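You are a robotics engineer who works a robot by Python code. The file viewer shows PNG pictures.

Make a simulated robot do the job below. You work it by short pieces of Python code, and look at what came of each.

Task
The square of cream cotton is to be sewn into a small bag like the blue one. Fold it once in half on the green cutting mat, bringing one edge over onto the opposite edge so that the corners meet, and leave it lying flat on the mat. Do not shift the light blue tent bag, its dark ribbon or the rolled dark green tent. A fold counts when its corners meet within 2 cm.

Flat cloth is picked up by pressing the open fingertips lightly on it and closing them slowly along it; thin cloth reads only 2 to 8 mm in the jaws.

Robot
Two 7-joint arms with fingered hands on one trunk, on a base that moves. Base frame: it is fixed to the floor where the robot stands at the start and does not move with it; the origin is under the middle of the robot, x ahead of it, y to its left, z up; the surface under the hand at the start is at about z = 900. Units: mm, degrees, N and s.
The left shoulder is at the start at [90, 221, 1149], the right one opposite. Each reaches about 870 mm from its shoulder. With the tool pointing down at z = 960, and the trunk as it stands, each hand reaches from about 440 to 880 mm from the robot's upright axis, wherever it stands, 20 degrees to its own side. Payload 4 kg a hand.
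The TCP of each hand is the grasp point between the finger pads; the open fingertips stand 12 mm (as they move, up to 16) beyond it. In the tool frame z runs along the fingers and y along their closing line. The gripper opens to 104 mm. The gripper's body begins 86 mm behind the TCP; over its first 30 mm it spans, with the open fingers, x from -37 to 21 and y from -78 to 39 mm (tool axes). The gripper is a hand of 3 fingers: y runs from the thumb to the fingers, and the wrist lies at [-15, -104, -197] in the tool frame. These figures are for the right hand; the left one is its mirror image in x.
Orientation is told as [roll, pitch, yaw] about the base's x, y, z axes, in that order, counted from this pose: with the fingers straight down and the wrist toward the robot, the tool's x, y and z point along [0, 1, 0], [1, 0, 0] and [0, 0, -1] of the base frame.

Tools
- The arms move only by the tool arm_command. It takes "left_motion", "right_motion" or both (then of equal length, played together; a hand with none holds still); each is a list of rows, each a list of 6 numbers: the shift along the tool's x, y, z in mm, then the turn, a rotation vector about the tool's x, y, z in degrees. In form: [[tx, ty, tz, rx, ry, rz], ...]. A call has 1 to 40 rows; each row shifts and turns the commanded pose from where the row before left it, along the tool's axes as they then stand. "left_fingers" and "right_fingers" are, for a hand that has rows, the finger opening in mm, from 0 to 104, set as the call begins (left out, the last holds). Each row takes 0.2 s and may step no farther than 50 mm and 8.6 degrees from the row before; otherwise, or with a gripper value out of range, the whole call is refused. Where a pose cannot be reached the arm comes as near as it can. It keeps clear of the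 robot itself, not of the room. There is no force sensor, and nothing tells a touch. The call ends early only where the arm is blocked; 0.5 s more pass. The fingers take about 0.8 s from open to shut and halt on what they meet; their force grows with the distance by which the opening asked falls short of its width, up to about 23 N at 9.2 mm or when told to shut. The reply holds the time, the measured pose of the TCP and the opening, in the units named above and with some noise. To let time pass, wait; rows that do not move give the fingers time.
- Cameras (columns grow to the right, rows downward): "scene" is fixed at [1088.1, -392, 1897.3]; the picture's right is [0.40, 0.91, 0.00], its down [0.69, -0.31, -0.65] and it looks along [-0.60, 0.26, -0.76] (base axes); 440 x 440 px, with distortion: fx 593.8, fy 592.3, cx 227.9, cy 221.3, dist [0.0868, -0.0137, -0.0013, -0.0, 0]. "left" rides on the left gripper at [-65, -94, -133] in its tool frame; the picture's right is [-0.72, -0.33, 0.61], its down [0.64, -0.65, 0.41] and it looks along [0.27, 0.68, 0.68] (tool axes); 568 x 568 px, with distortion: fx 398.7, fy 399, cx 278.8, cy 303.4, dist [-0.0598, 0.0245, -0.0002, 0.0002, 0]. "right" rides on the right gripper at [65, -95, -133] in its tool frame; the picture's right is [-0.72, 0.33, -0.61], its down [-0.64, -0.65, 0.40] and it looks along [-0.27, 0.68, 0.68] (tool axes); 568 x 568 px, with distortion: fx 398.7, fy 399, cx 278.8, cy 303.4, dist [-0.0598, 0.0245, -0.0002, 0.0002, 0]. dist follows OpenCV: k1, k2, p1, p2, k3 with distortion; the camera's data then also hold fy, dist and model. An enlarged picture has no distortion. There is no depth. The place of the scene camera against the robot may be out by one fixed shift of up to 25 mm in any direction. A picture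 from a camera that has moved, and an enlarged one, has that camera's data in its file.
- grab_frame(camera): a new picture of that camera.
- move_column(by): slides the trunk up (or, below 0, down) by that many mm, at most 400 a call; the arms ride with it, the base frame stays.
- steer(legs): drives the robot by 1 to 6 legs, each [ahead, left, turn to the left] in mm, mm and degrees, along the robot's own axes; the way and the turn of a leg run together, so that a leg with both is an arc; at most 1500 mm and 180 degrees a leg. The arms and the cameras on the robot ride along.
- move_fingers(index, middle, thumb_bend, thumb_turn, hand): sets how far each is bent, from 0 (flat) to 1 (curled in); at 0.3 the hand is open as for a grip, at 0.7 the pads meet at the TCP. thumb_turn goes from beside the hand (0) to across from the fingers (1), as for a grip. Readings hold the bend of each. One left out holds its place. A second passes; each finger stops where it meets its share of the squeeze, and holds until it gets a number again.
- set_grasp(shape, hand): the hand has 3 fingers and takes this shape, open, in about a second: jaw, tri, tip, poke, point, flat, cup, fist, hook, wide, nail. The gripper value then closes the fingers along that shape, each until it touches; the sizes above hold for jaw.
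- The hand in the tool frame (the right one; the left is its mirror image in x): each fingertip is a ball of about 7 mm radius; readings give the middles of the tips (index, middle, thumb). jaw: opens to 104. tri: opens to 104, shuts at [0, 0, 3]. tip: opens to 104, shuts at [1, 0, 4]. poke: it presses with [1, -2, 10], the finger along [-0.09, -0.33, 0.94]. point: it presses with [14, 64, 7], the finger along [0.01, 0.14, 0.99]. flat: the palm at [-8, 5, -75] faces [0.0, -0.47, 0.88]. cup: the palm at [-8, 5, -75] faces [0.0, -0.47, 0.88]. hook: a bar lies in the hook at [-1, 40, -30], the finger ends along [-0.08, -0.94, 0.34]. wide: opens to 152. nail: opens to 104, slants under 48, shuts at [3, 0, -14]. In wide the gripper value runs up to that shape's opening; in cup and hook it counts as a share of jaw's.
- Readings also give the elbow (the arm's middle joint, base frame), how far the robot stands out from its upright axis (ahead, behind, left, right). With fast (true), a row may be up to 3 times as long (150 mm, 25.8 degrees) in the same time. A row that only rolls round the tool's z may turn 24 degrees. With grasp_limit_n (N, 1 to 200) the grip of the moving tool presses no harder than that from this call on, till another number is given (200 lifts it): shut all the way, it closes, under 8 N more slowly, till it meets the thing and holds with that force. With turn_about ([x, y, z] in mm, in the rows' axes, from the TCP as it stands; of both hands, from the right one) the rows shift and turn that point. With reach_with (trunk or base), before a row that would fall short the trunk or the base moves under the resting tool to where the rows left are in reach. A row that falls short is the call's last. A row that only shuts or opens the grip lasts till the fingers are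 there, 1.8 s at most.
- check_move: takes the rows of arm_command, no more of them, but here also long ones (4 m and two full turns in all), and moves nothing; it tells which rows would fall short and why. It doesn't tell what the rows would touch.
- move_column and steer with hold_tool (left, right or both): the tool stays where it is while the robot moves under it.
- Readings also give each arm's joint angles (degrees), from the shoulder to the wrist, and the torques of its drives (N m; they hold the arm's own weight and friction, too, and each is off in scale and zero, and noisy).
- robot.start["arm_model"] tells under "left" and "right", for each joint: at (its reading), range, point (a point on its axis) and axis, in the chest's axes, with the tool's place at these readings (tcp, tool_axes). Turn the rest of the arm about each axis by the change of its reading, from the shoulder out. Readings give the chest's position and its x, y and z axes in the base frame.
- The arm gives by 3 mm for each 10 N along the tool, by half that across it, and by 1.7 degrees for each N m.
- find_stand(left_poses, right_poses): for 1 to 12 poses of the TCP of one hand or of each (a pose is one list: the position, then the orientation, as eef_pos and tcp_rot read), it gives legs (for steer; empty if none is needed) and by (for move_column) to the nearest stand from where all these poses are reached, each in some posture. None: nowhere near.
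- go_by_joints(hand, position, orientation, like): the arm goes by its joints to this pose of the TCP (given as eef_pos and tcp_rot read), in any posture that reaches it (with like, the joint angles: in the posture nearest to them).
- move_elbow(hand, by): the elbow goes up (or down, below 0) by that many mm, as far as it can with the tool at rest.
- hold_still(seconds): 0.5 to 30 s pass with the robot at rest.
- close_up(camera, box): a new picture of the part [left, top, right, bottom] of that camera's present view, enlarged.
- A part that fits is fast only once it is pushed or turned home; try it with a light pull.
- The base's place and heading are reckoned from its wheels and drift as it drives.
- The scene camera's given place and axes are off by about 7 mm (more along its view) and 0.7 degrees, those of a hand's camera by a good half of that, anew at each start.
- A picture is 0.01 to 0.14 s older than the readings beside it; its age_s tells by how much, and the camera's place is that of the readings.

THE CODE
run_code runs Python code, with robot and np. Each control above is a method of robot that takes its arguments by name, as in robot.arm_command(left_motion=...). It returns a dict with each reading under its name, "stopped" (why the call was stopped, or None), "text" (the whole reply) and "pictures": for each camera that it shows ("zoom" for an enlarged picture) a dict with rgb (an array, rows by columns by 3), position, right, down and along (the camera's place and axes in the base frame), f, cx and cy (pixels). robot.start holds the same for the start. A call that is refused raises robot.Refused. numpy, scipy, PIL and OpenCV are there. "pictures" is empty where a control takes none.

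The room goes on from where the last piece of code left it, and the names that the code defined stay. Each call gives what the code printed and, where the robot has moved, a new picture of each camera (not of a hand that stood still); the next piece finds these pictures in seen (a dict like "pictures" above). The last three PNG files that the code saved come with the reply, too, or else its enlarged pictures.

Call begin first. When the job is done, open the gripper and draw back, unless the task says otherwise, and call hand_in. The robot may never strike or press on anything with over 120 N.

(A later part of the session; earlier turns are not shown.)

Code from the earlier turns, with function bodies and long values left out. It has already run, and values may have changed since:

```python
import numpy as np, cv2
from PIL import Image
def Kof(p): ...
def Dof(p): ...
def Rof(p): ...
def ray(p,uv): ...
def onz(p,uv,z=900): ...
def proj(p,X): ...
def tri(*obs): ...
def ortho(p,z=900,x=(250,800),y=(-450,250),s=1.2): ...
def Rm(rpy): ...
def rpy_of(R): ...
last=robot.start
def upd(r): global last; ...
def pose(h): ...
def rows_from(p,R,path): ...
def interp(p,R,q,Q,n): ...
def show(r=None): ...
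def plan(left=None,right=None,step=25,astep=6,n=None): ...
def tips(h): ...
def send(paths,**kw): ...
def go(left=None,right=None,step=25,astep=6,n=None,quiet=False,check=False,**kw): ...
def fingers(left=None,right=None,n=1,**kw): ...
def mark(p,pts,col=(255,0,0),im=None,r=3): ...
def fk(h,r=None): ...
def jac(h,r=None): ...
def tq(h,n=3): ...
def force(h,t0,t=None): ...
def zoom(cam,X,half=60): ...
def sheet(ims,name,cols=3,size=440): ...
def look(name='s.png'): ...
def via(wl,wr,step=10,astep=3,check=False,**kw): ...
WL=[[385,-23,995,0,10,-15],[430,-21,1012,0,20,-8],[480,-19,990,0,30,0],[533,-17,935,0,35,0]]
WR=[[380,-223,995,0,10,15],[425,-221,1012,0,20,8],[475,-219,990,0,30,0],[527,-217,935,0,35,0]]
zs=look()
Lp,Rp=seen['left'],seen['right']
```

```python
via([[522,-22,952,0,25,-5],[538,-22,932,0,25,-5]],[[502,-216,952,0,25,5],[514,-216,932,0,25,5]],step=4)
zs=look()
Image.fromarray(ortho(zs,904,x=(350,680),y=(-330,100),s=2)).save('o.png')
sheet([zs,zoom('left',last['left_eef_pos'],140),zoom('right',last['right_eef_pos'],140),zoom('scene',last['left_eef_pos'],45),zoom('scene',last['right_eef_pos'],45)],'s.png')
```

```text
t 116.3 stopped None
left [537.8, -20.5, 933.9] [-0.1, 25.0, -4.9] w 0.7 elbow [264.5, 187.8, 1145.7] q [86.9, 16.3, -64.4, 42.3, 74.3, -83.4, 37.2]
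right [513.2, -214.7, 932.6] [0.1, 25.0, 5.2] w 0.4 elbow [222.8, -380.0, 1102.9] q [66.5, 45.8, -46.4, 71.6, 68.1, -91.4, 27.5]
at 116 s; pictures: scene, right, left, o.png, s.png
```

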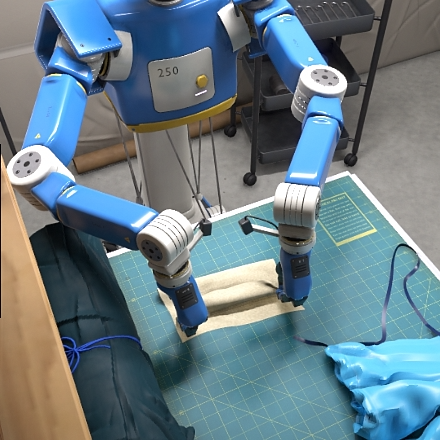

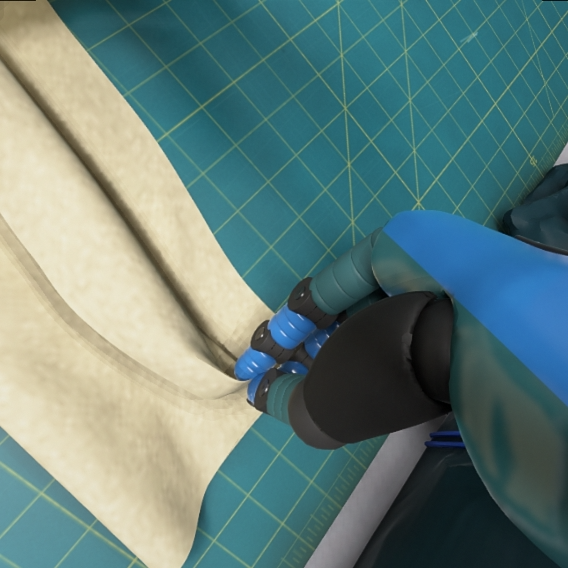

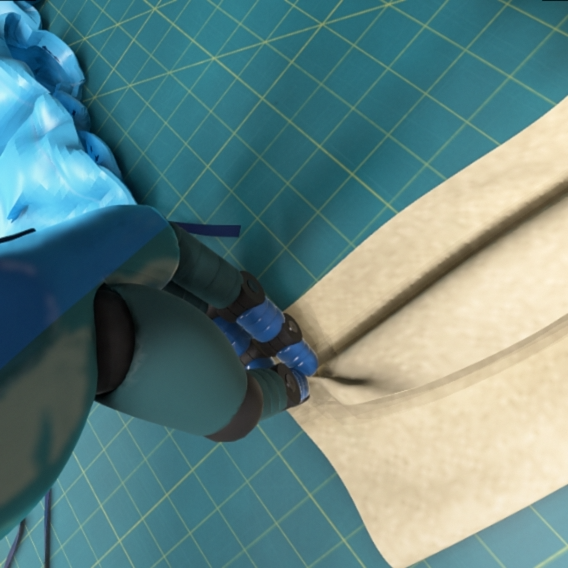

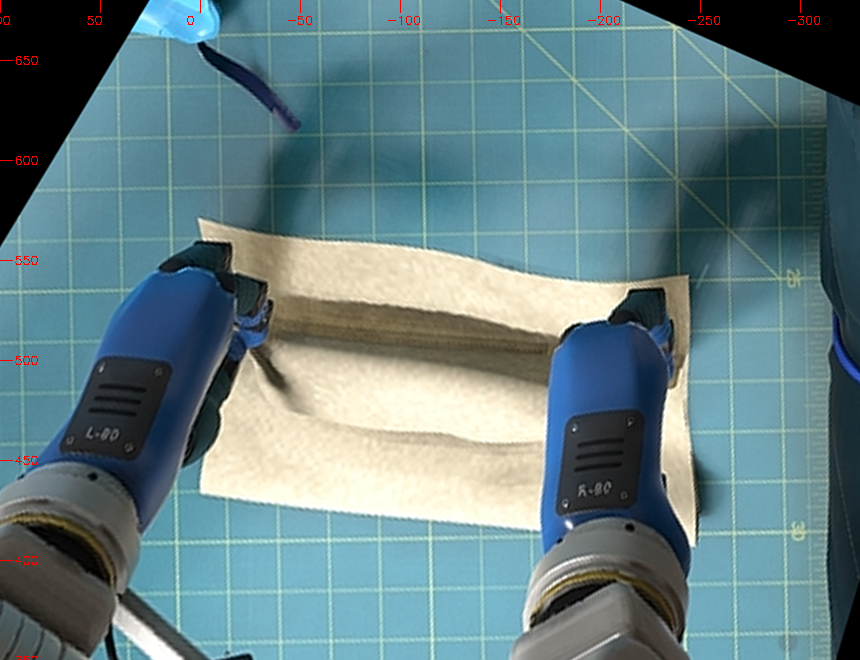

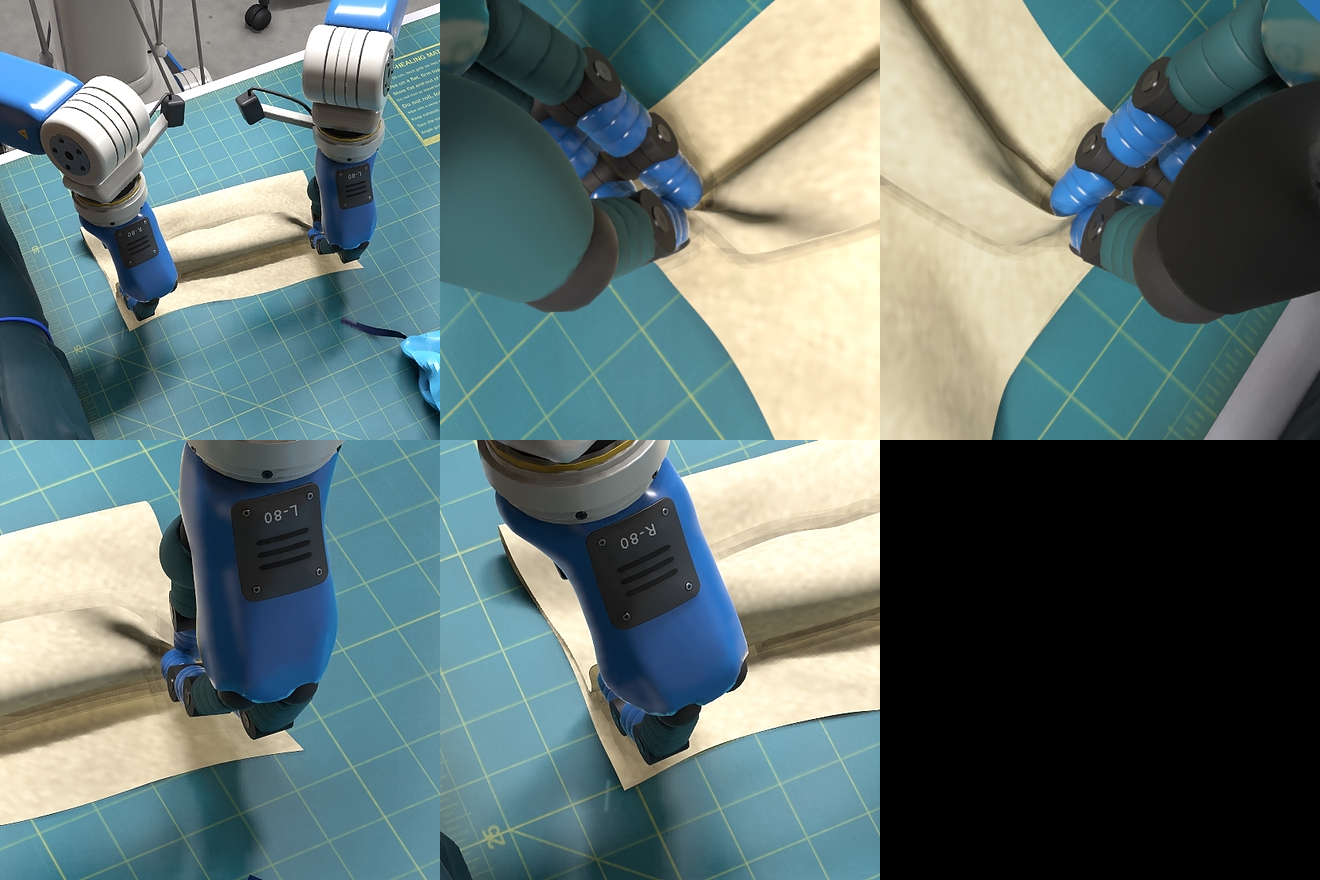

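```python
fingers(left=10,right=10,n=2)
A=[zoom('left',last['left_eef_pos'],140),zoom('right',last['right_eef_pos'],140),look()]
fingers(left=24,right=24,n=2)
A+=[zoom('left',last['left_eef_pos'],140),zoom('right',last['right_eef_pos'],140),look()]
show();print(tips('left'),tips('right'))
sheet(A,'s.png')
```

```text
t 118.8 stopped None
left [537.7, -20.5, 933.9] [-0.1, 25.0, -4.9] w 22.4 elbow [264.5, 187.8, 1145.7] q [86.9, 16.2, -64.4, 42.2, 74.3, -83.4, 37.2]
right [513.1, -214.7, 932.7] [0.0, 25.0, 5.2] w 22.9 elbow [222.8, -380.0, 1102.9] q [66.5, 45.8, -46.4, 71.6, 68.1, -91.4, 27.5]
[[552.1 -27.4 921.9]
 [553.7 -11.2 922.8]
 [517.8 -18.3 939.3]] [[ 527.7 -207.6  921.2]
 [ 529.8 -224.3  921.1]
 [ 493.8 -216.8  938.6]]
at 119 s; pictures: scene, right, left, s.png
```

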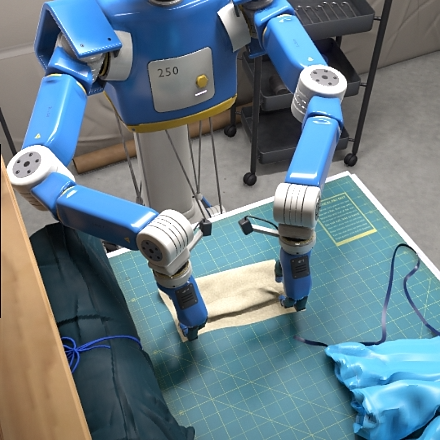

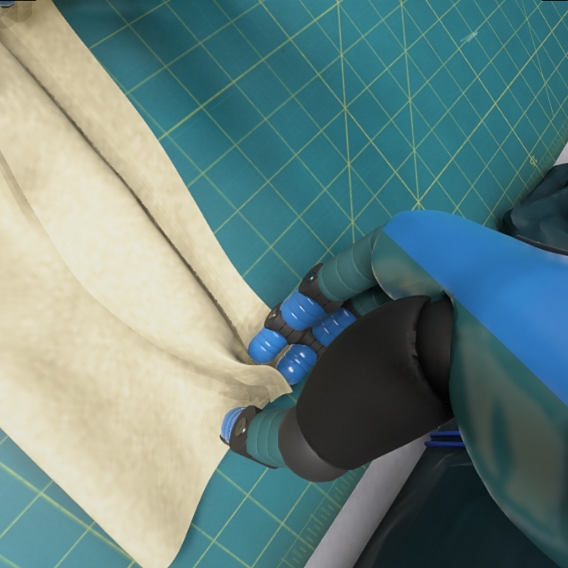

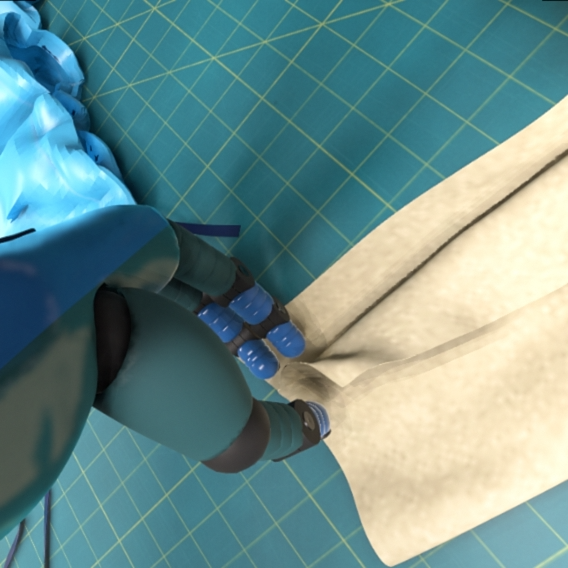

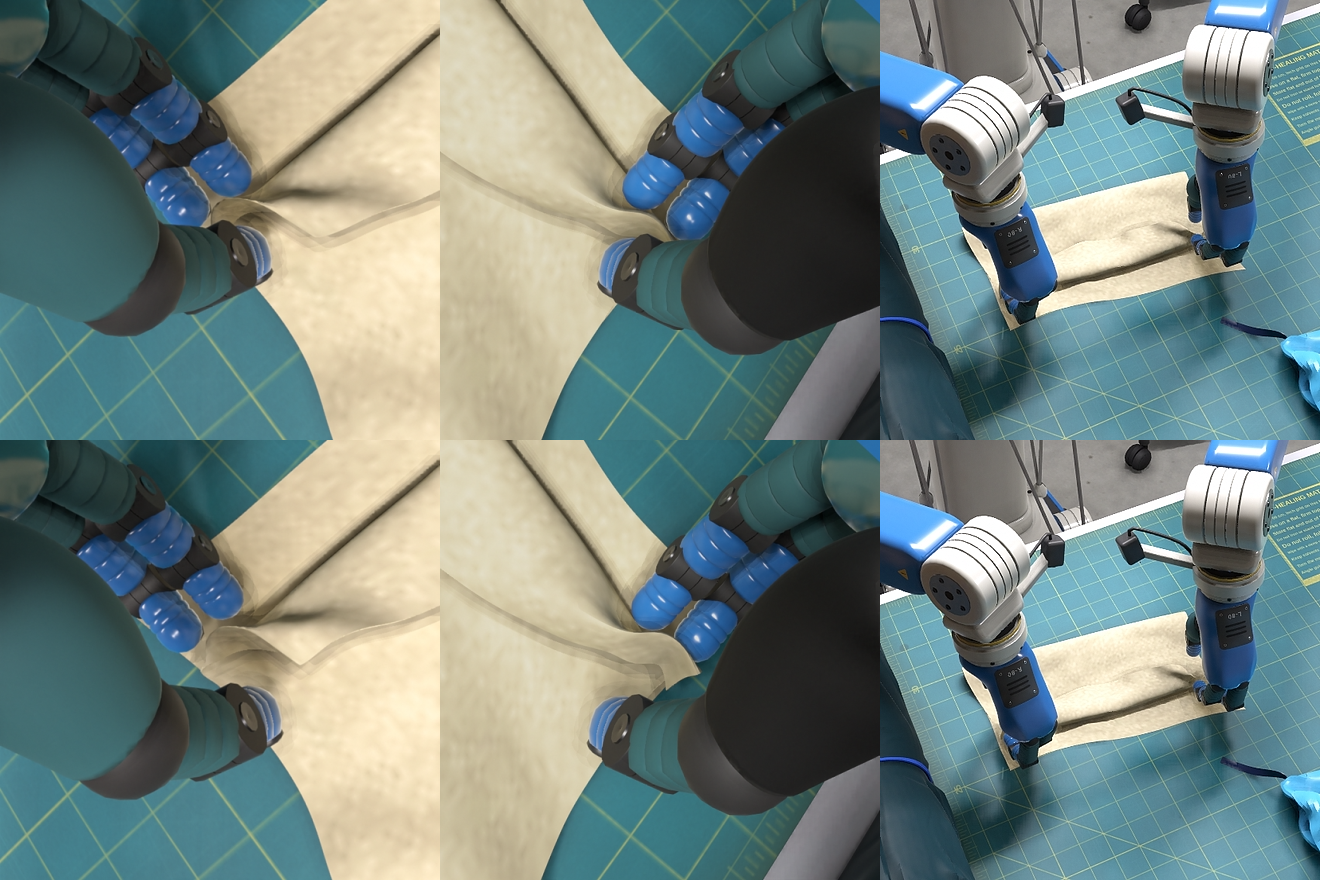

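```python
go(left=[558,-22,934,0,17,-5],right=[534,-216,934,0,17,5],step=3,astep=1.5)
A=[zoom('left',last['left_eef_pos'],140),zoom('right',last['right_eef_pos'],140),look()]
print(tips('left'),tips('right'))
sheet(A,'s.png')
```

```text
t 120.5 stopped None
left [559.2, -20.0, 936.5] [0.0, 17.0, -4.9] w 22.4 elbow [267.1, 203.8, 1144.4] q [85.9, 19.1, -65.4, 48.8, 69.4, -77.9, 41.6]
right [532.6, -214.7, 935.0] [0.1, 17.3, 5.3] w 22.9 elbow [213.9, -388.6, 1097.0] q [64.8, 47.2, -45.3, 75.2, 64.3, -85.2, 28.9]
[[575.1 -27.  926.7]
 [576.6 -10.8 927.6]
 [538.8 -17.7 939. ]] [[ 548.6 -207.5  925.7]
 [ 550.7 -224.2  925.6]
 [ 512.7 -216.8  938.2]]
at 121 s; pictures: scene, right, left, s.png
```

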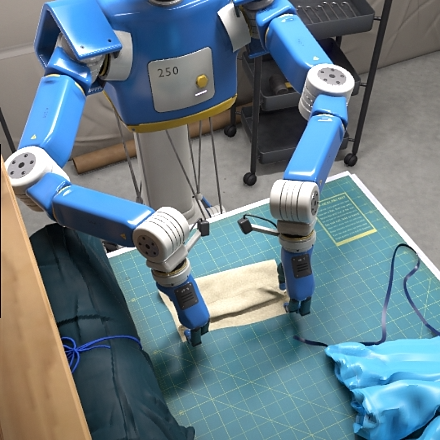

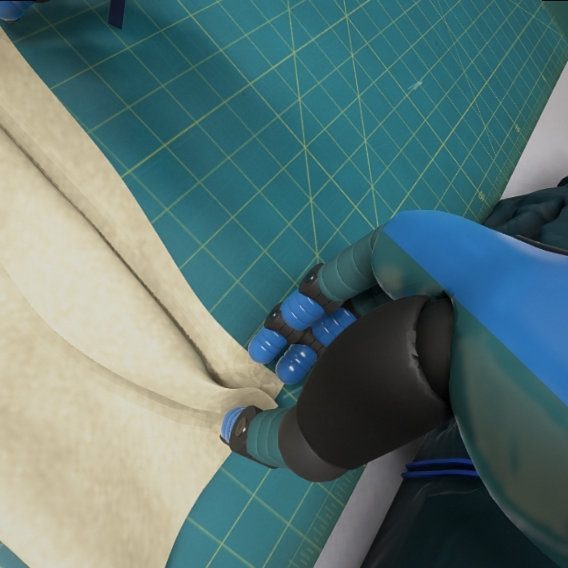

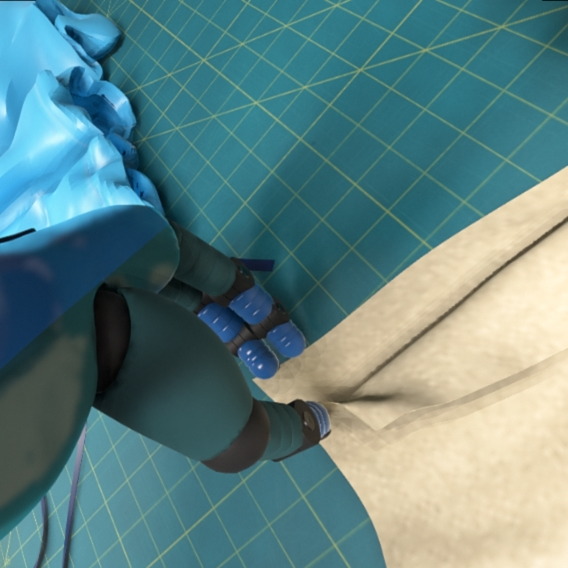

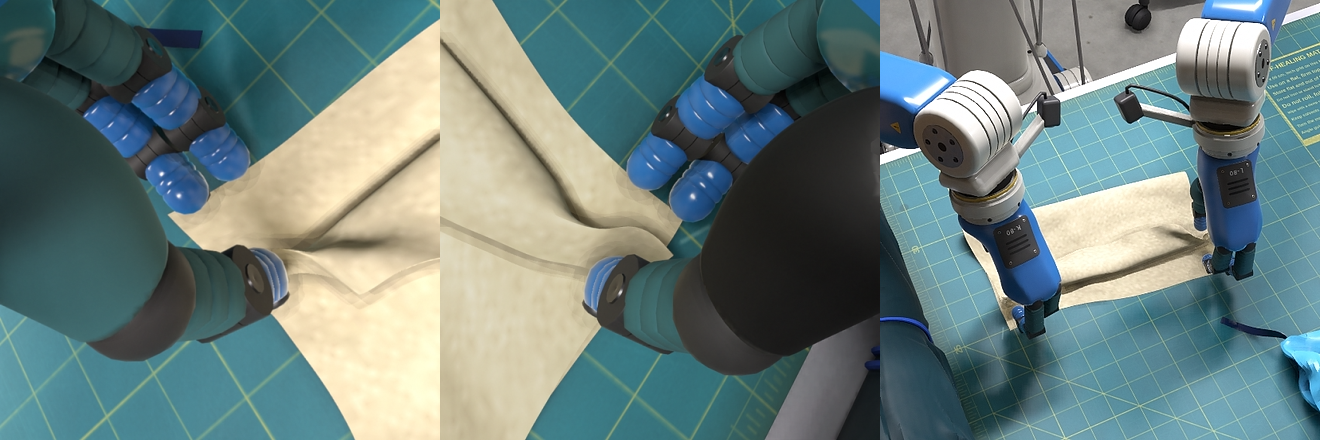

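```python
go(left=[556,-20,965,0,12,-5],right=[532,-216,965,0,12,5],step=5,astep=2,quiet=True)
go(left=[490,30,1010,0,0,-35],right=[470,-250,1020,0,0,30],step=15,astep=5)
zs=robot.close_up(camera='scene',box=[150,220,320,390])['pictures']['zoom']
Image.fromarray(ortho(zs,904,x=(350,680),y=(-330,100),s=2)).save('o.png')
sheet([zs],'s.png',cols=1,size=800)
```

```text
t 124.9 stopped None
left [491.1, 31.7, 1012.1] [0.3, 0.4, -34.7] w 22.2 elbow [228.9, 364.7, 1157.4] q [78.5, 47.7, -59.4, 93.9, 72.6, -67.3, 28.6]
right [469.5, -248.2, 1022.2] [0.2, 0.3, 29.9] w 22.9 elbow [132.6, -480.4, 1112.8] q [53.0, 66.9, -30.9, 100.3, 79.0, -74.2, 9.2]
at 125 s; pictures: scene, right, left, o.png, s.png
```

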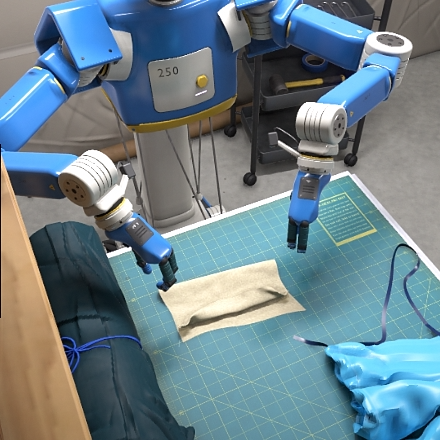

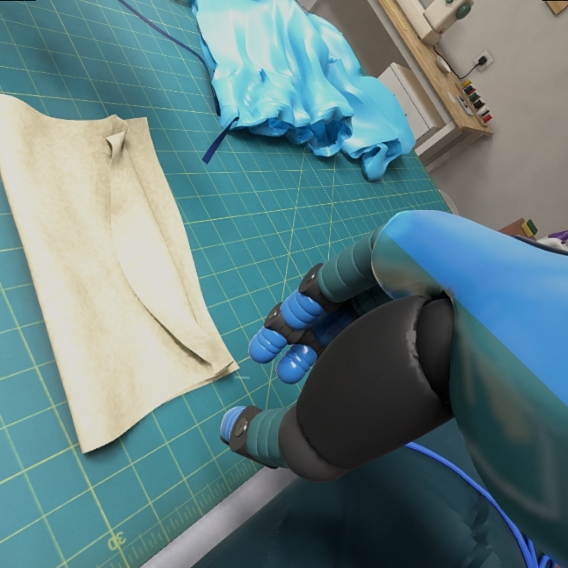

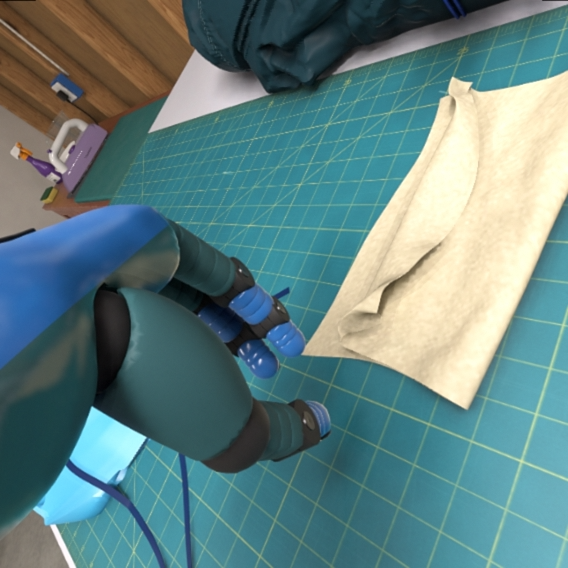

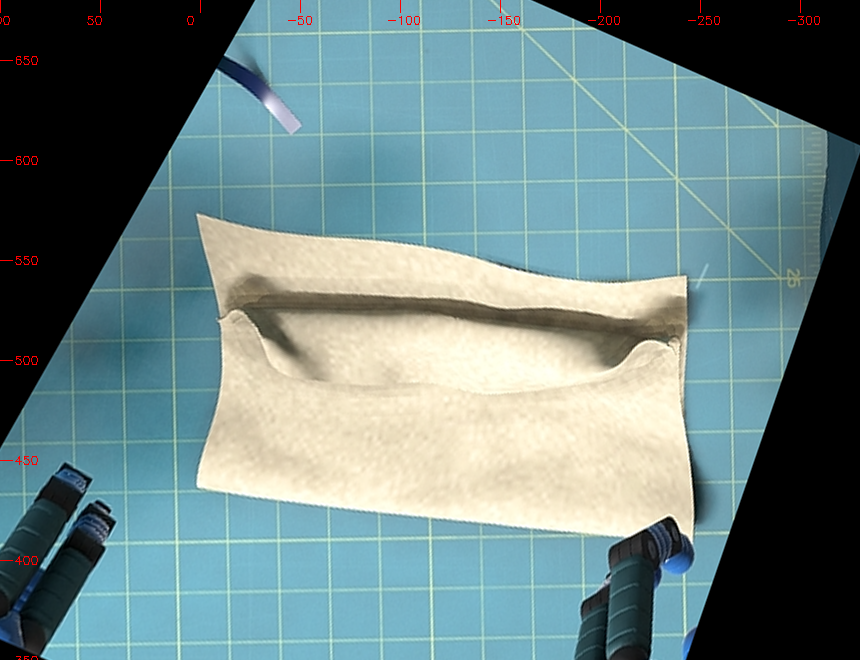

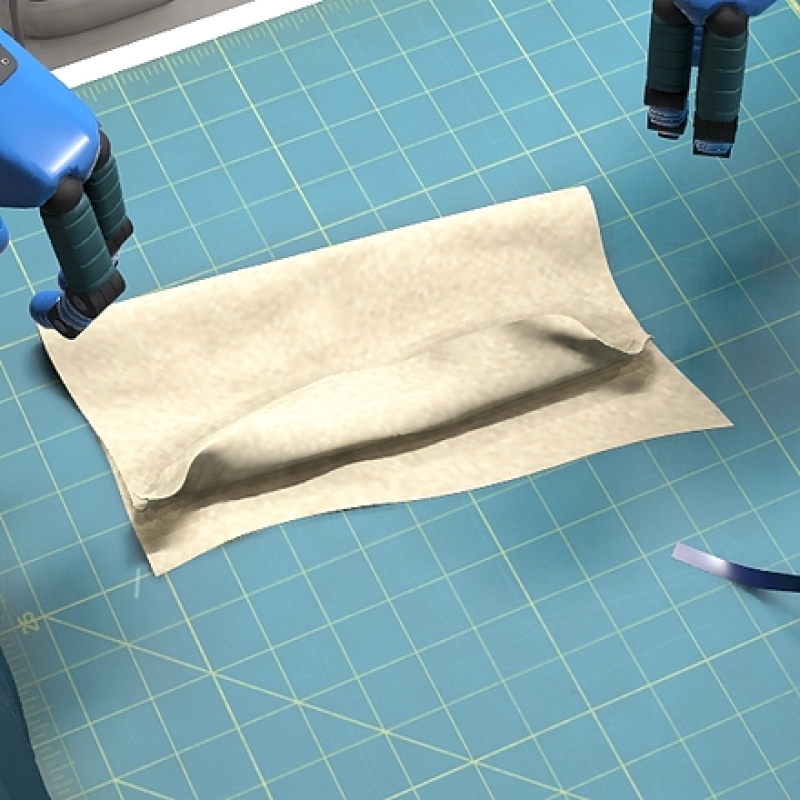

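```python
za=robot.close_up(camera='left',box=[300,200,470,370])['pictures']['zoom']
zb=robot.close_up(camera='left',box=[380,60,540,220])['pictures']['zoom']
zc_=robot.close_up(camera='right',box=[70,100,190,220])['pictures']['zoom']
zd=robot.close_up(camera='right',box=[100,250,260,410])['pictures']['zoom']
print(za['rgb'].shape)
sheet([za,zb,zc_,zd],'s.png',cols=2,size=568)
```

```text
(568, 568, 3)
at 125 s; pictures: s.png
```

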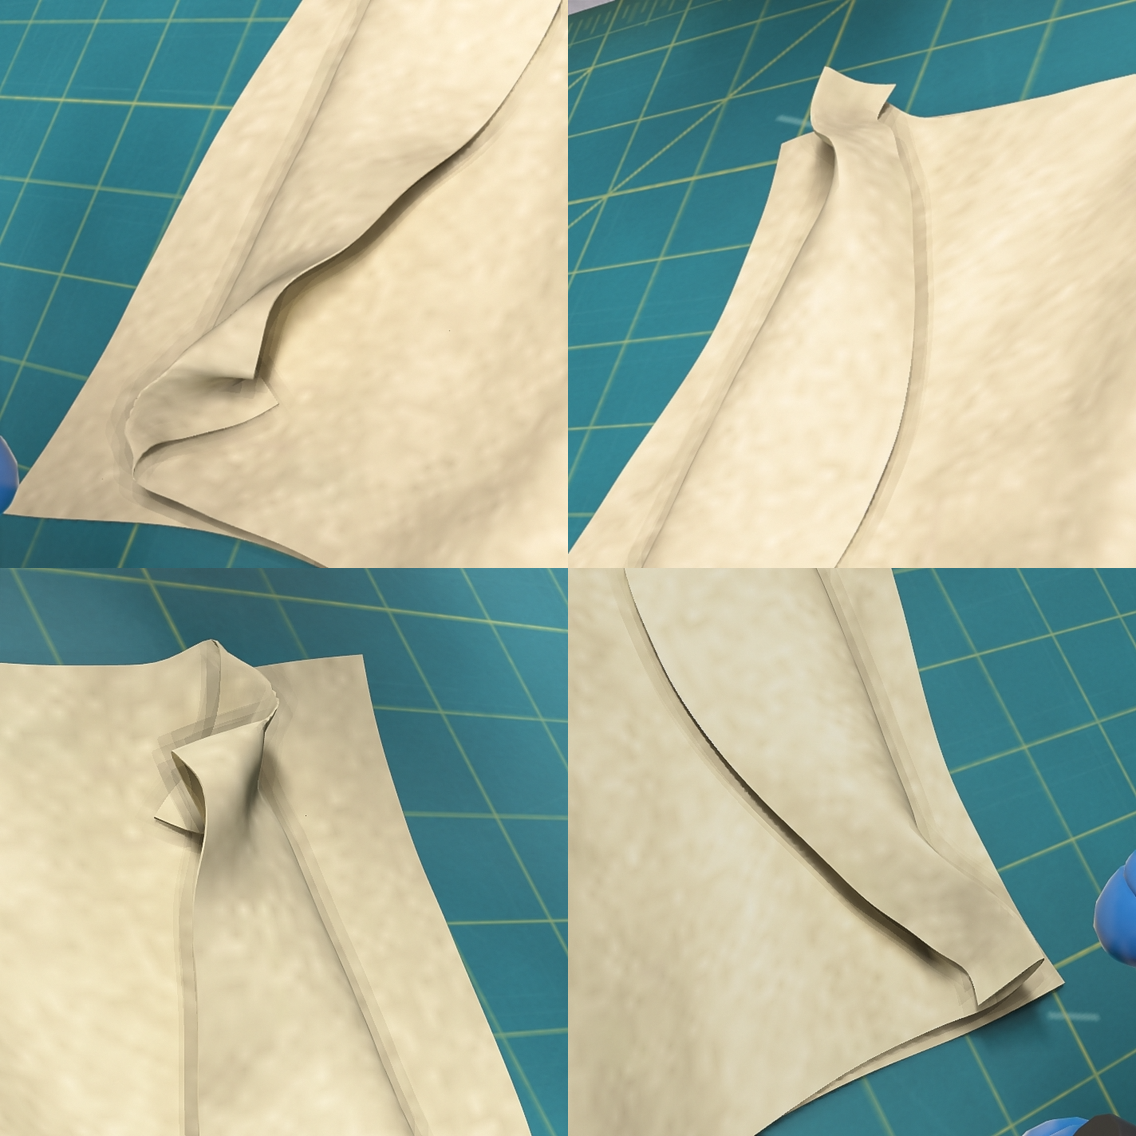

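```python
print('Lcorner',tri((za,(278,404)),(zc_,(154,251))))
print('pleat',tri((za,(254,378)),(zc_,(172,183))))
print('Lcrease',tri((za,(134,475)),(zc_,(215,73))))
print('FL low',tri((za,(4,513)),(zc_,(362,87))),onz(za,(4,513),904),onz(zc_,(362,87),904))
print('Rcorner',tri((zb,(327,85)),(zd,(410,437))))
print('Rcrease',tri((zb,(258,67)),(zd,(475,391))))
print('FR low',tri((zb,(213,144)),(zd,(496,416))),onz(zb,(213,144),904),onz(zd,(496,416),904))
def dens(pl,n=30):
    pl=np.array(pl,float);return np.vstack([np.linspace(pl[i],pl[i+1],n) for i in range(len(pl)-1)])
eR=[(zc_,u) for u in dens([(172,183),(198,213),(206,260),(196,330),(197,450),(198,567)])]+[(zd,u) for u in dens([(59,0),(72,45),(105,120),(160,195),(230,265),(300,330),(370,380),(398,398),(410,437)])]
for p,u in [(za,(262,330)),(za,(280,288)),(za,(345,249)),(za,(420,180)),(za,(480,130)),(za,(560,5)),(zb,(272,567)),(zb,(318,470)),(zb,(343,360)),(zb,(346,240)),(zb,(335,160))]:
    c=[tri((p,u),e) for e in eR];c=[x for x in c if 895<x[0][2]<945];b=min(c,key=lambda x:x[1][0]);print(u,b)
Lp,Rp=seen['left'],seen['right']
print('foldL',tri((Lp,(468,409)),(Rp,(2,95))),onz(Lp,(468,409),908),'foldR',onz(Rp,(84,453),908))
```

```text
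Lcorner (array([522.5, -32.5, 903.1]), [1.3, 1.3])
pleat (array([520.2, -32.3, 919.6]), [1.0, 1.0])
Lcrease (array([539.8,  -6.1, 917.9]), [1.0, 1.0])
FL low (array([582.7,   9.4, 902.2]), [0.5, 0.5]) [581.8   9.6 904. ] [580.3   7.3 904. ]
Rcorner (array([ 518.7, -231.7,  915.3]), [0.8, 0.8])
Rcrease (array([ 530.2, -229.5,  926.1]), [0.7, 0.7])
FR low (array([ 550.7, -235.6,  902.1]), [0.9, 0.9]) [ 550.3 -234.1  904. ] [ 548.1 -235.6  904. ]
(262, 330) (array([519.8, -41.3, 923.5]), [1.2, 1.2])
(280, 288) (array([514.1, -47.8, 931.7]), [1.3, 1.3])
(345, 249) (array([509.8, -61.2, 924.5]), [0.0, 0.0])
(420, 180) (array([502.8, -80.2, 919.6]), [0.1, 0.1])
(480, 130) (array([498.5, -96.3, 912. ]), [0.0, 0.0])
(560, 5) (array([ 490.4, -124.2,  914.4]), [0.3, 0.3])
(272, 567) (array([ 498.5, -117.5,  900.3]), [0.5, 0.5])
(318, 470) (array([ 487.2, -126.9,  920.1]), [0.2, 0.2])
(343, 360) (array([ 500. , -167.6,  901.6]), [0.0, 0.0])
(346, 240) (array([ 504.9, -192.5,  909.6]), [0.0, 0.0])
(335, 160) (array([ 511.7, -211. ,  914.1]), [0.0, 0.0])
foldL (array([455.7,   6.3, 912.1]), [5.7, 5.7]) [451.    6.6 908. ] foldR [ 422.2 -238.8  908. ]
at 125 s; pictures: none, as the robot has not moved
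```

```python
go(left=[440,20,1010,0,0,-35],right=[420,-220,1010,0,0,35],step=15,quiet=True)
upd(robot.set_grasp(shape='point',hand='left'));r=upd(robot.set_grasp(shape='point',hand='right'))
print(r['left_fingertips'],r['right_fingertips'],r['left_bend'])
def tcp_for(h,tip,rpy,i=0):
    return list(np.array(tip,float)-Rm(rpy)@np.array(last[h+'_fingertips'][i]))+list(rpy)
lo=[0,-20,-30];ro=[0,-5,35]
print(tcp_for('left',[485,-58,916],lo),tcp_for('right',[456,-128,916],ro))
go(left=tcp_for('left',[482,-58,960],lo),right=tcp_for('right',[456,-128,950],ro),step=15,check=True)
```

```text
[[-13.2, 62.3, 1.1], [10.0, -7.3, -56.7], [-17.2, 30.7, -28.0]] [[13.9, 63.8, -0.6], [-10.0, -8.5, -52.6], [17.3, 44.3, -23.9]] [0.28, 1.0, 1.0, 0.87]
[np.float64(440.5745865059354), np.float64(-17.108928453735253), np.float64(895.7258069536754), 0, -20, -30] [np.float64(411.9525206319665), np.float64(-175.81114387641796), np.float64(909.8417467938443), 0, -5, 35]
every row is in reach
left fingertips at the last pose, as now bent (base frame): [[483.0, -57.0, 963.0], [421.0, 6.0, 993.0], [447.0, -41.0, 978.0]]
right fingertips at the last pose, as now bent (base frame): [[455.0, -126.0, 950.0], [407.0, -189.0, 997.0], [434.0, -136.0, 972.0]]
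at 129 s; pictures: scene, right, left
```

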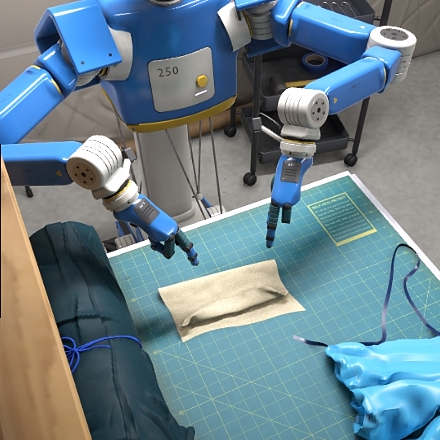

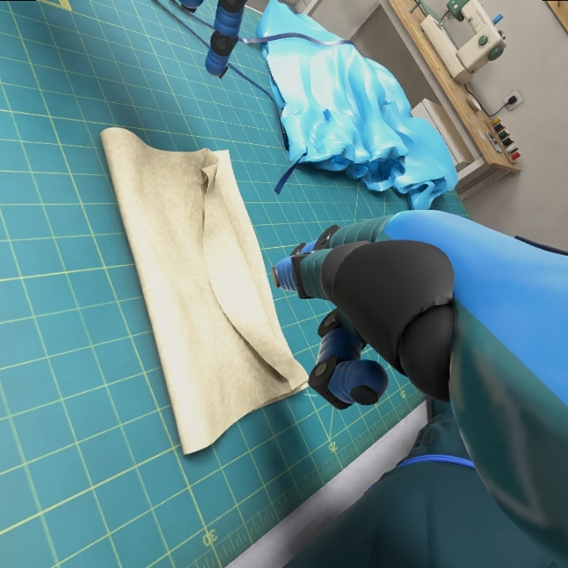

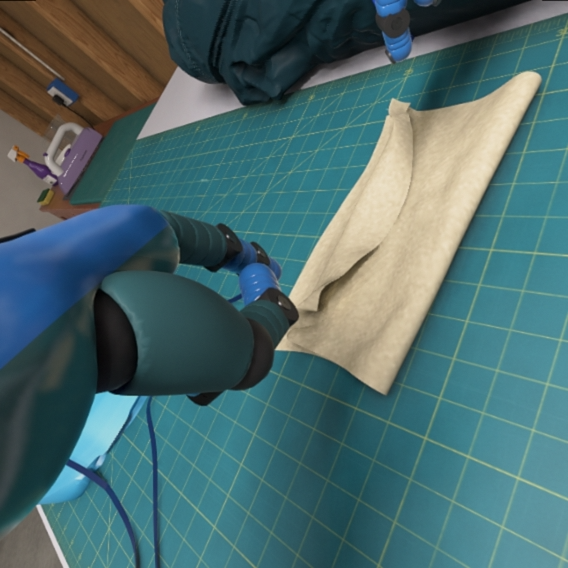

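```python
lo=[0,-5,-30];ro=[0,0,35]
go(left=tcp_for('left',[486,-56,945],lo),right=tcp_for('right',[460,-135,940],ro),step=12)
print(tips('left'),tips('right'))
sheet([zoom('left',[480,-100,920],130),zoom('right',[480,-70,920],130),look()],'s.png')
```

```text
t 131.4 stopped None
left [441.0, -10.2, 943.5] [0.2, -4.8, -30.1] w 0.0 elbow [229.3, 367.3, 1112.1] q [71.6, 45.2, -64.2, 107.8, 52.1, -65.3, 50.9]
right [414.3, -180.9, 941.6] [0.2, 0.2, 35.0] w 0.0 elbow [120.6, -482.2, 1069.8] q [44.1, 64.0, -34.7, 114.8, 69.2, -68.5, 17.8]
[[488.2 -52.8 947.6]
 [435.5   4.3 999.4]
 [456.8 -39.3 973.9]] [[ 457.8 -133.4  941.4]
 [ 413.7 -193.9  999.6]
 [ 430.7 -149.2  968.7]]
at 131 s; pictures: scene, right, left, s.png
```

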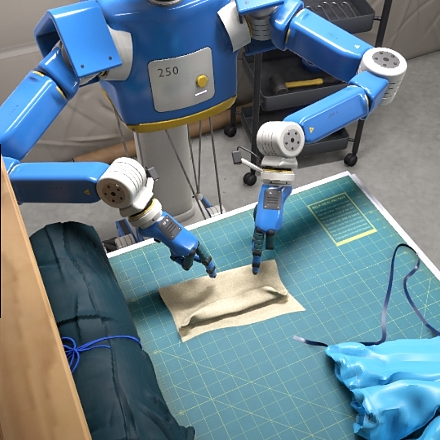

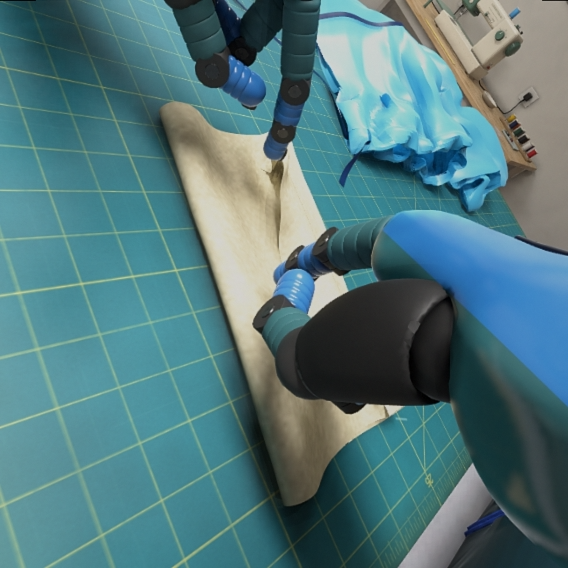

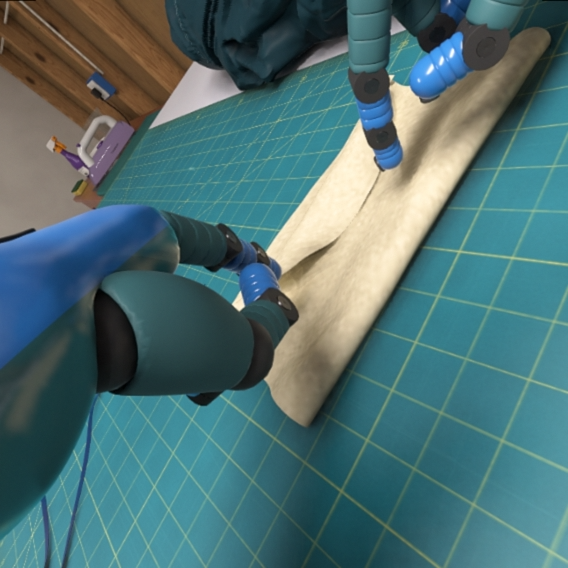

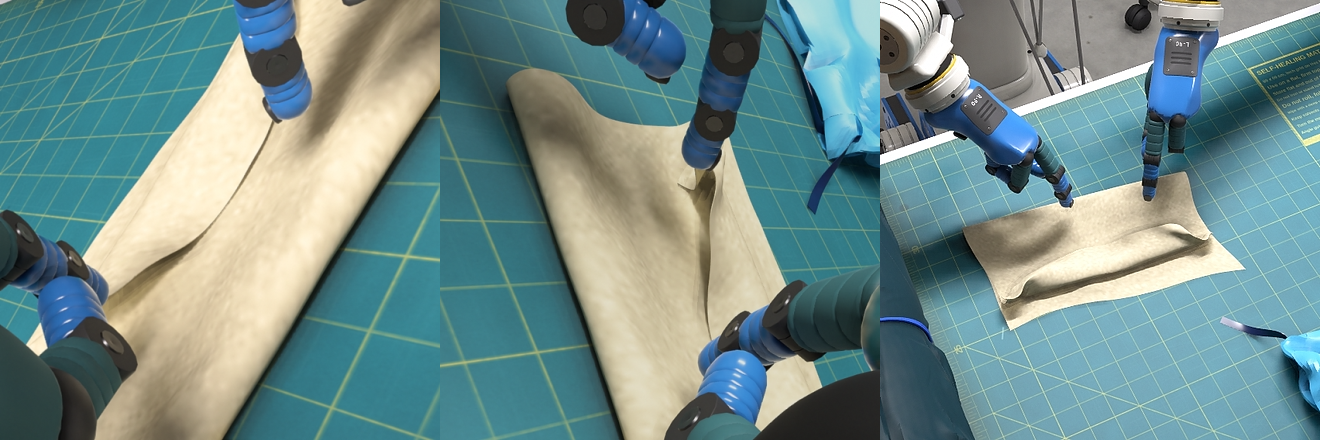

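```python
def tipgo(h,tip,rpy,**kw):
    return go(**{h:tcp_for(h,tip,rpy)},**kw)
offR=np.array(last['right_fingertips'][0]);offL=np.array(last['left_fingertips'][0])
def tcp_for(h,tip,rpy):
    return list(np.array(tip,float)-Rm(rpy)@(offL if h=='left' else offR))+list(rpy)
tipgo('right',[466,-135,921],ro,step=5,quiet=True)
t0r=tq('right')
for z in (917,914,912,910.5,909,908,907):
    tipgo('right',[466,-135,z],ro,n=2,quiet=True)
    F=force('right',t0r);print(z,tips('right')[0],F,last['right_joint torques'][4:])
    if z<913 and np.abs(np.array(last['right_joint torques'][4:])-t0r[4:]).max()>0.35:break
tipgo('left',[486,-58,914],lo,step=5,quiet=True)
print(tips('left')[0])
sheet([zoom('left',[480,-100,920],130),zoom('right',[500,-60,920],90),look()],'s.png')
```

```text
917 [ 464.1 -134.   918.8] [-1.2 -0.5  1.3] [-0.1, 0.65, 0.02]
914 [ 464.5 -133.5  915.7] [-0.6 -0.6  1.1] [0.01, 0.61, 0.01]
912 [ 465.7 -132.3  914. ] [-0.8 -0.6  0.9] [-0.05, 0.63, 0.08]
910.5 [ 464.6 -133.8  912. ] [-0.7 -0.5  1.1] [-0.02, 0.6, 0.02]
909 [ 465.2 -133.6  910.2] [-0.1 -0.2  0.7] [0.01, 0.53, 0.04]
908 [ 465.3 -133.9  910.1] [-0.7 -0.4  1.9] [-0.04, 0.51, 0.0]
907 [ 464.6 -133.6  908.7] [0.1 0.2 2.4] [0.01, 0.25, 0.03]
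[486.2 -57.4 916.6]
at 141 s; pictures: scene, right, left, s.png
```

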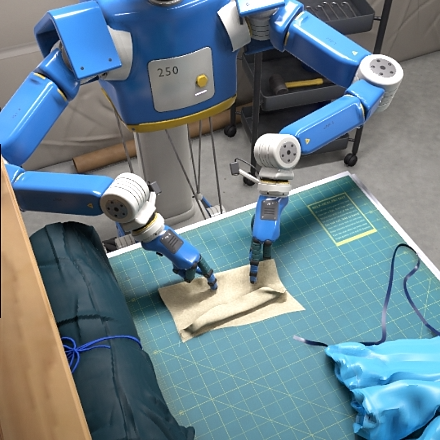

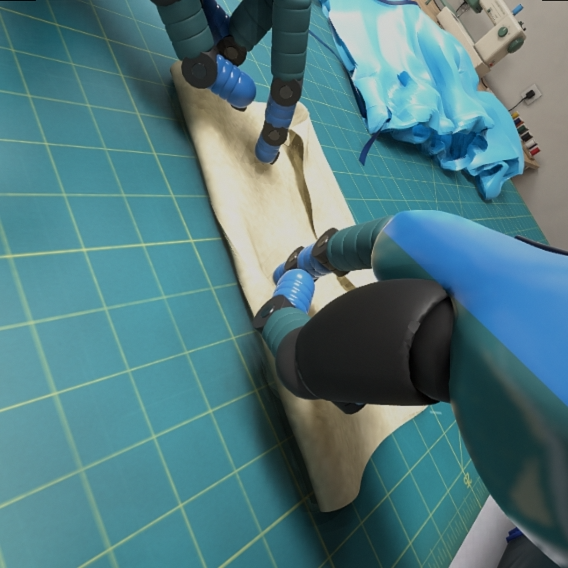

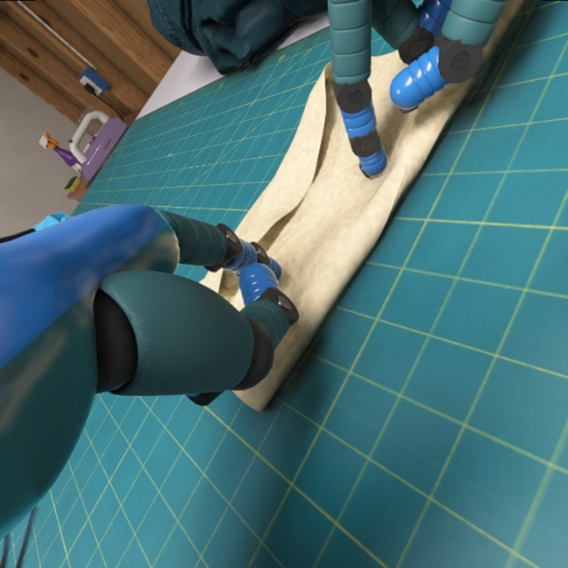

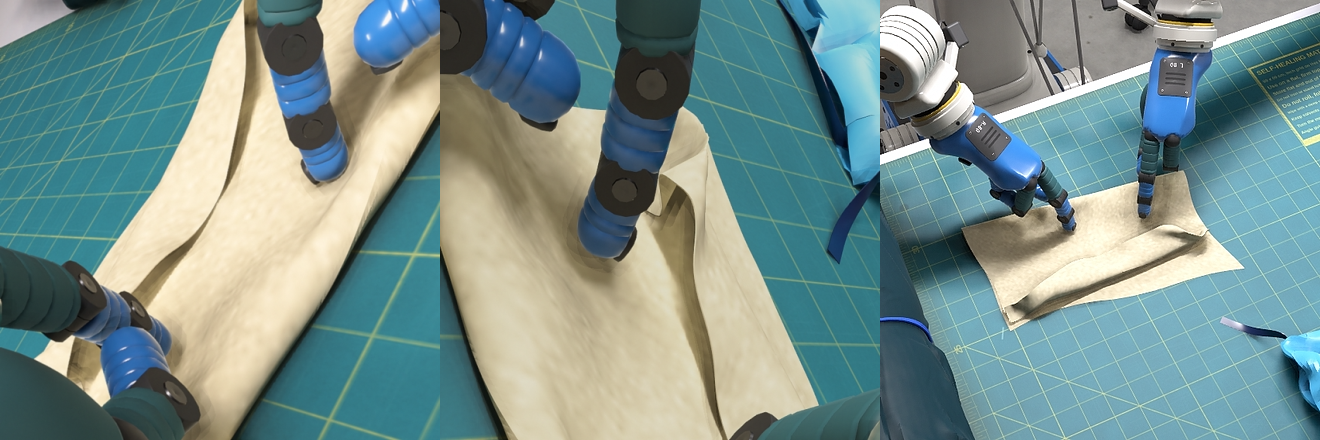

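```python
A=[]
for x,y,z in((512,-59,913),(532,-58,913.5),(550,-56,914)):
    tipgo('left',[x,y,z],lo,step=3,quiet=True);print(tips('left')[0])
    A+=[zoom('left',[520,-100,920],130),zoom('right',[530,-60,920],90),look()]
sheet(A,'s.png')
```

```text
[513.2 -57.2 915.1]
[533.8 -56.2 917.8]
[550.4 -55.4 918.3]
at 147 s; pictures: scene, right, left, s.png
```

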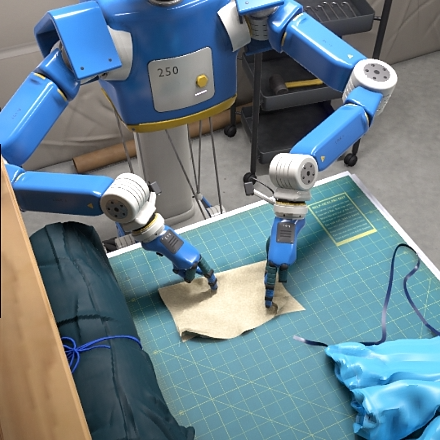

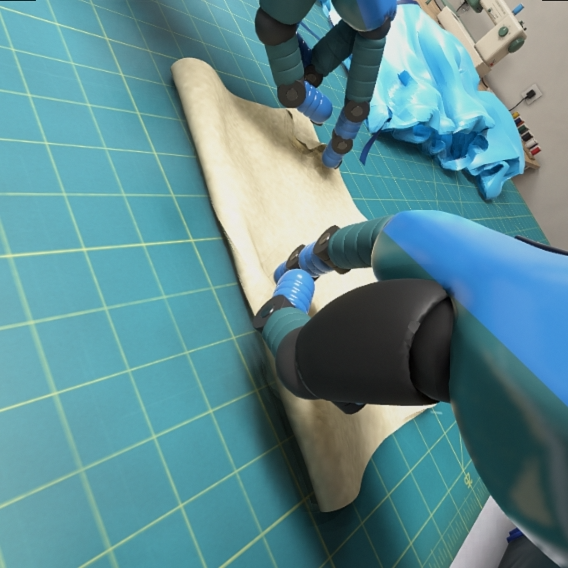

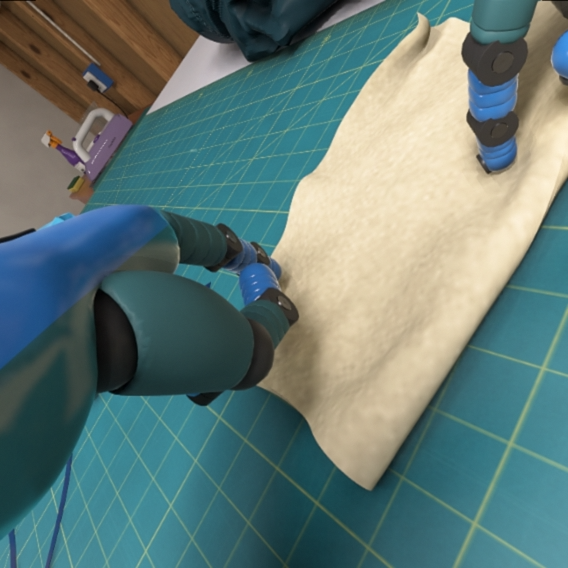

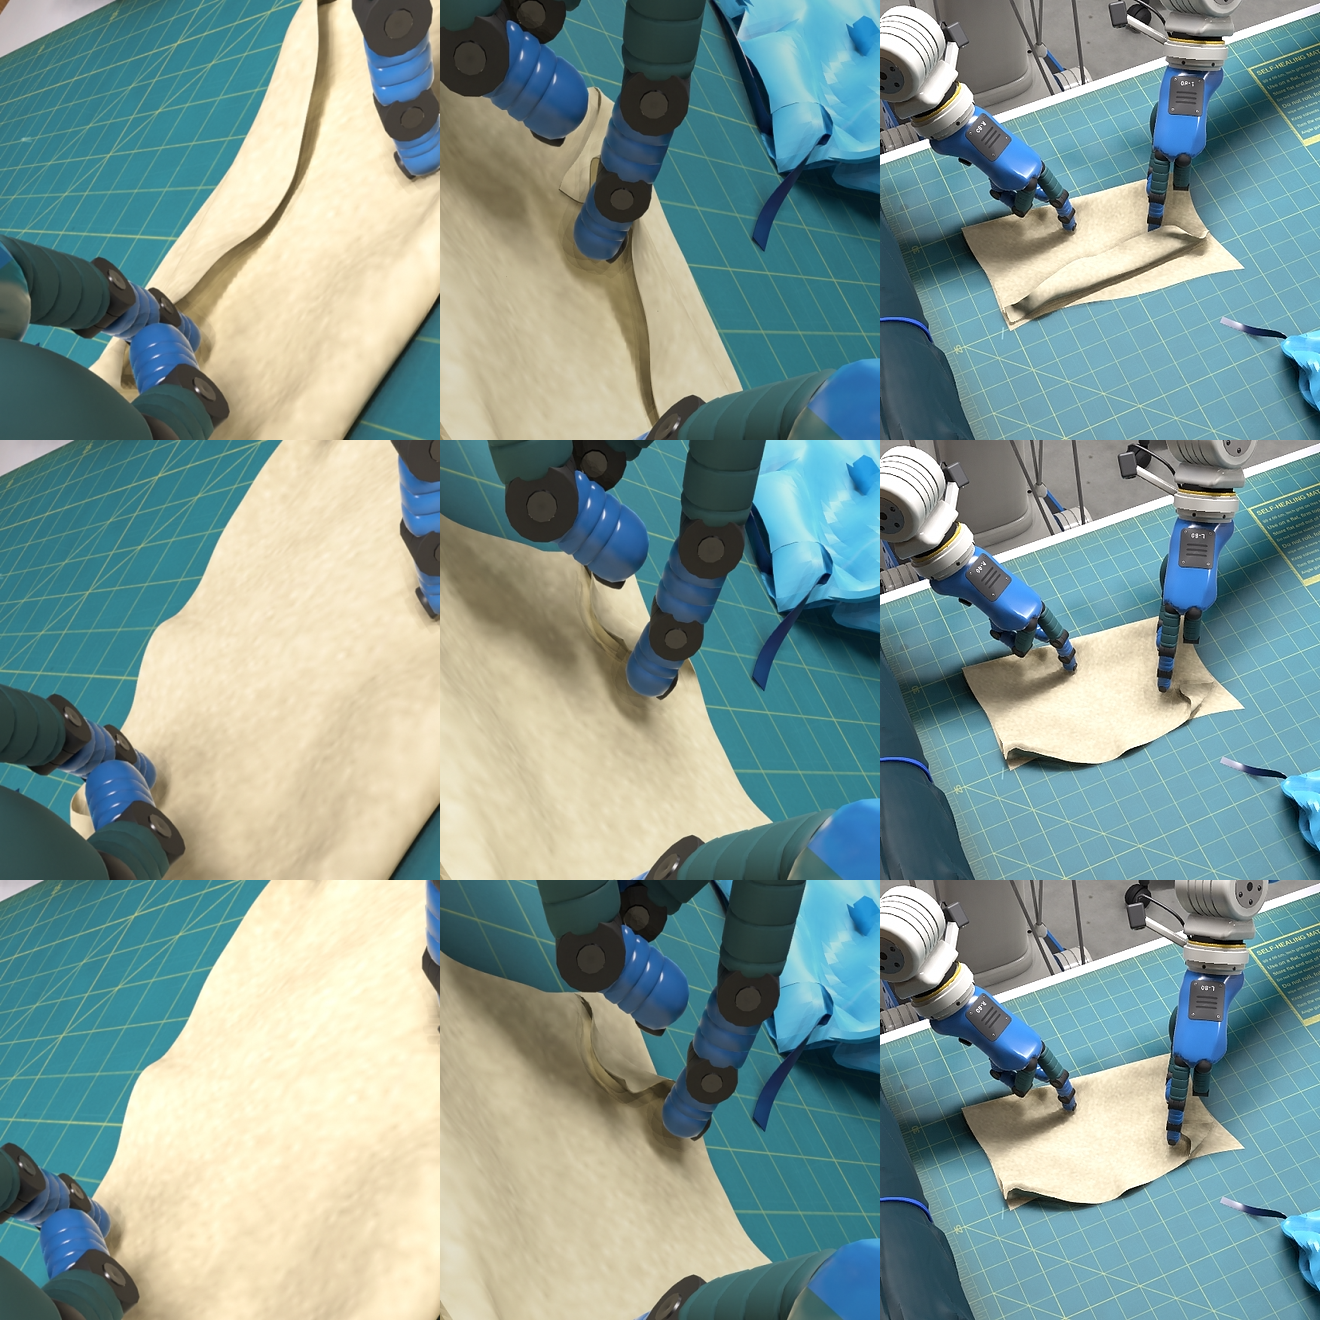

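```python
tipgo('left',[548,-56,950],lo,step=6,quiet=True)
tipgo('left',[520,60,975],[0,0,-30],step=15,quiet=True)
zs=robot.close_up(camera='scene',box=[150,220,320,390])['pictures']['zoom']
Image.fromarray(ortho(zs,905,x=(350,680),y=(-330,100),s=2)).save('o.png')
za=zoom('left',[545,-20,910],70);zb=zoom('right',[545,-20,910],50);zc_=zoom('scene',[540,-25,910],30);zd=zoom('scene',[525,-230,910],30)
sheet([za,zb,zc_,zd],'s.png',cols=2,size=568)
```

```text
at 151 s; pictures: scene, left, o.png, s.png
```

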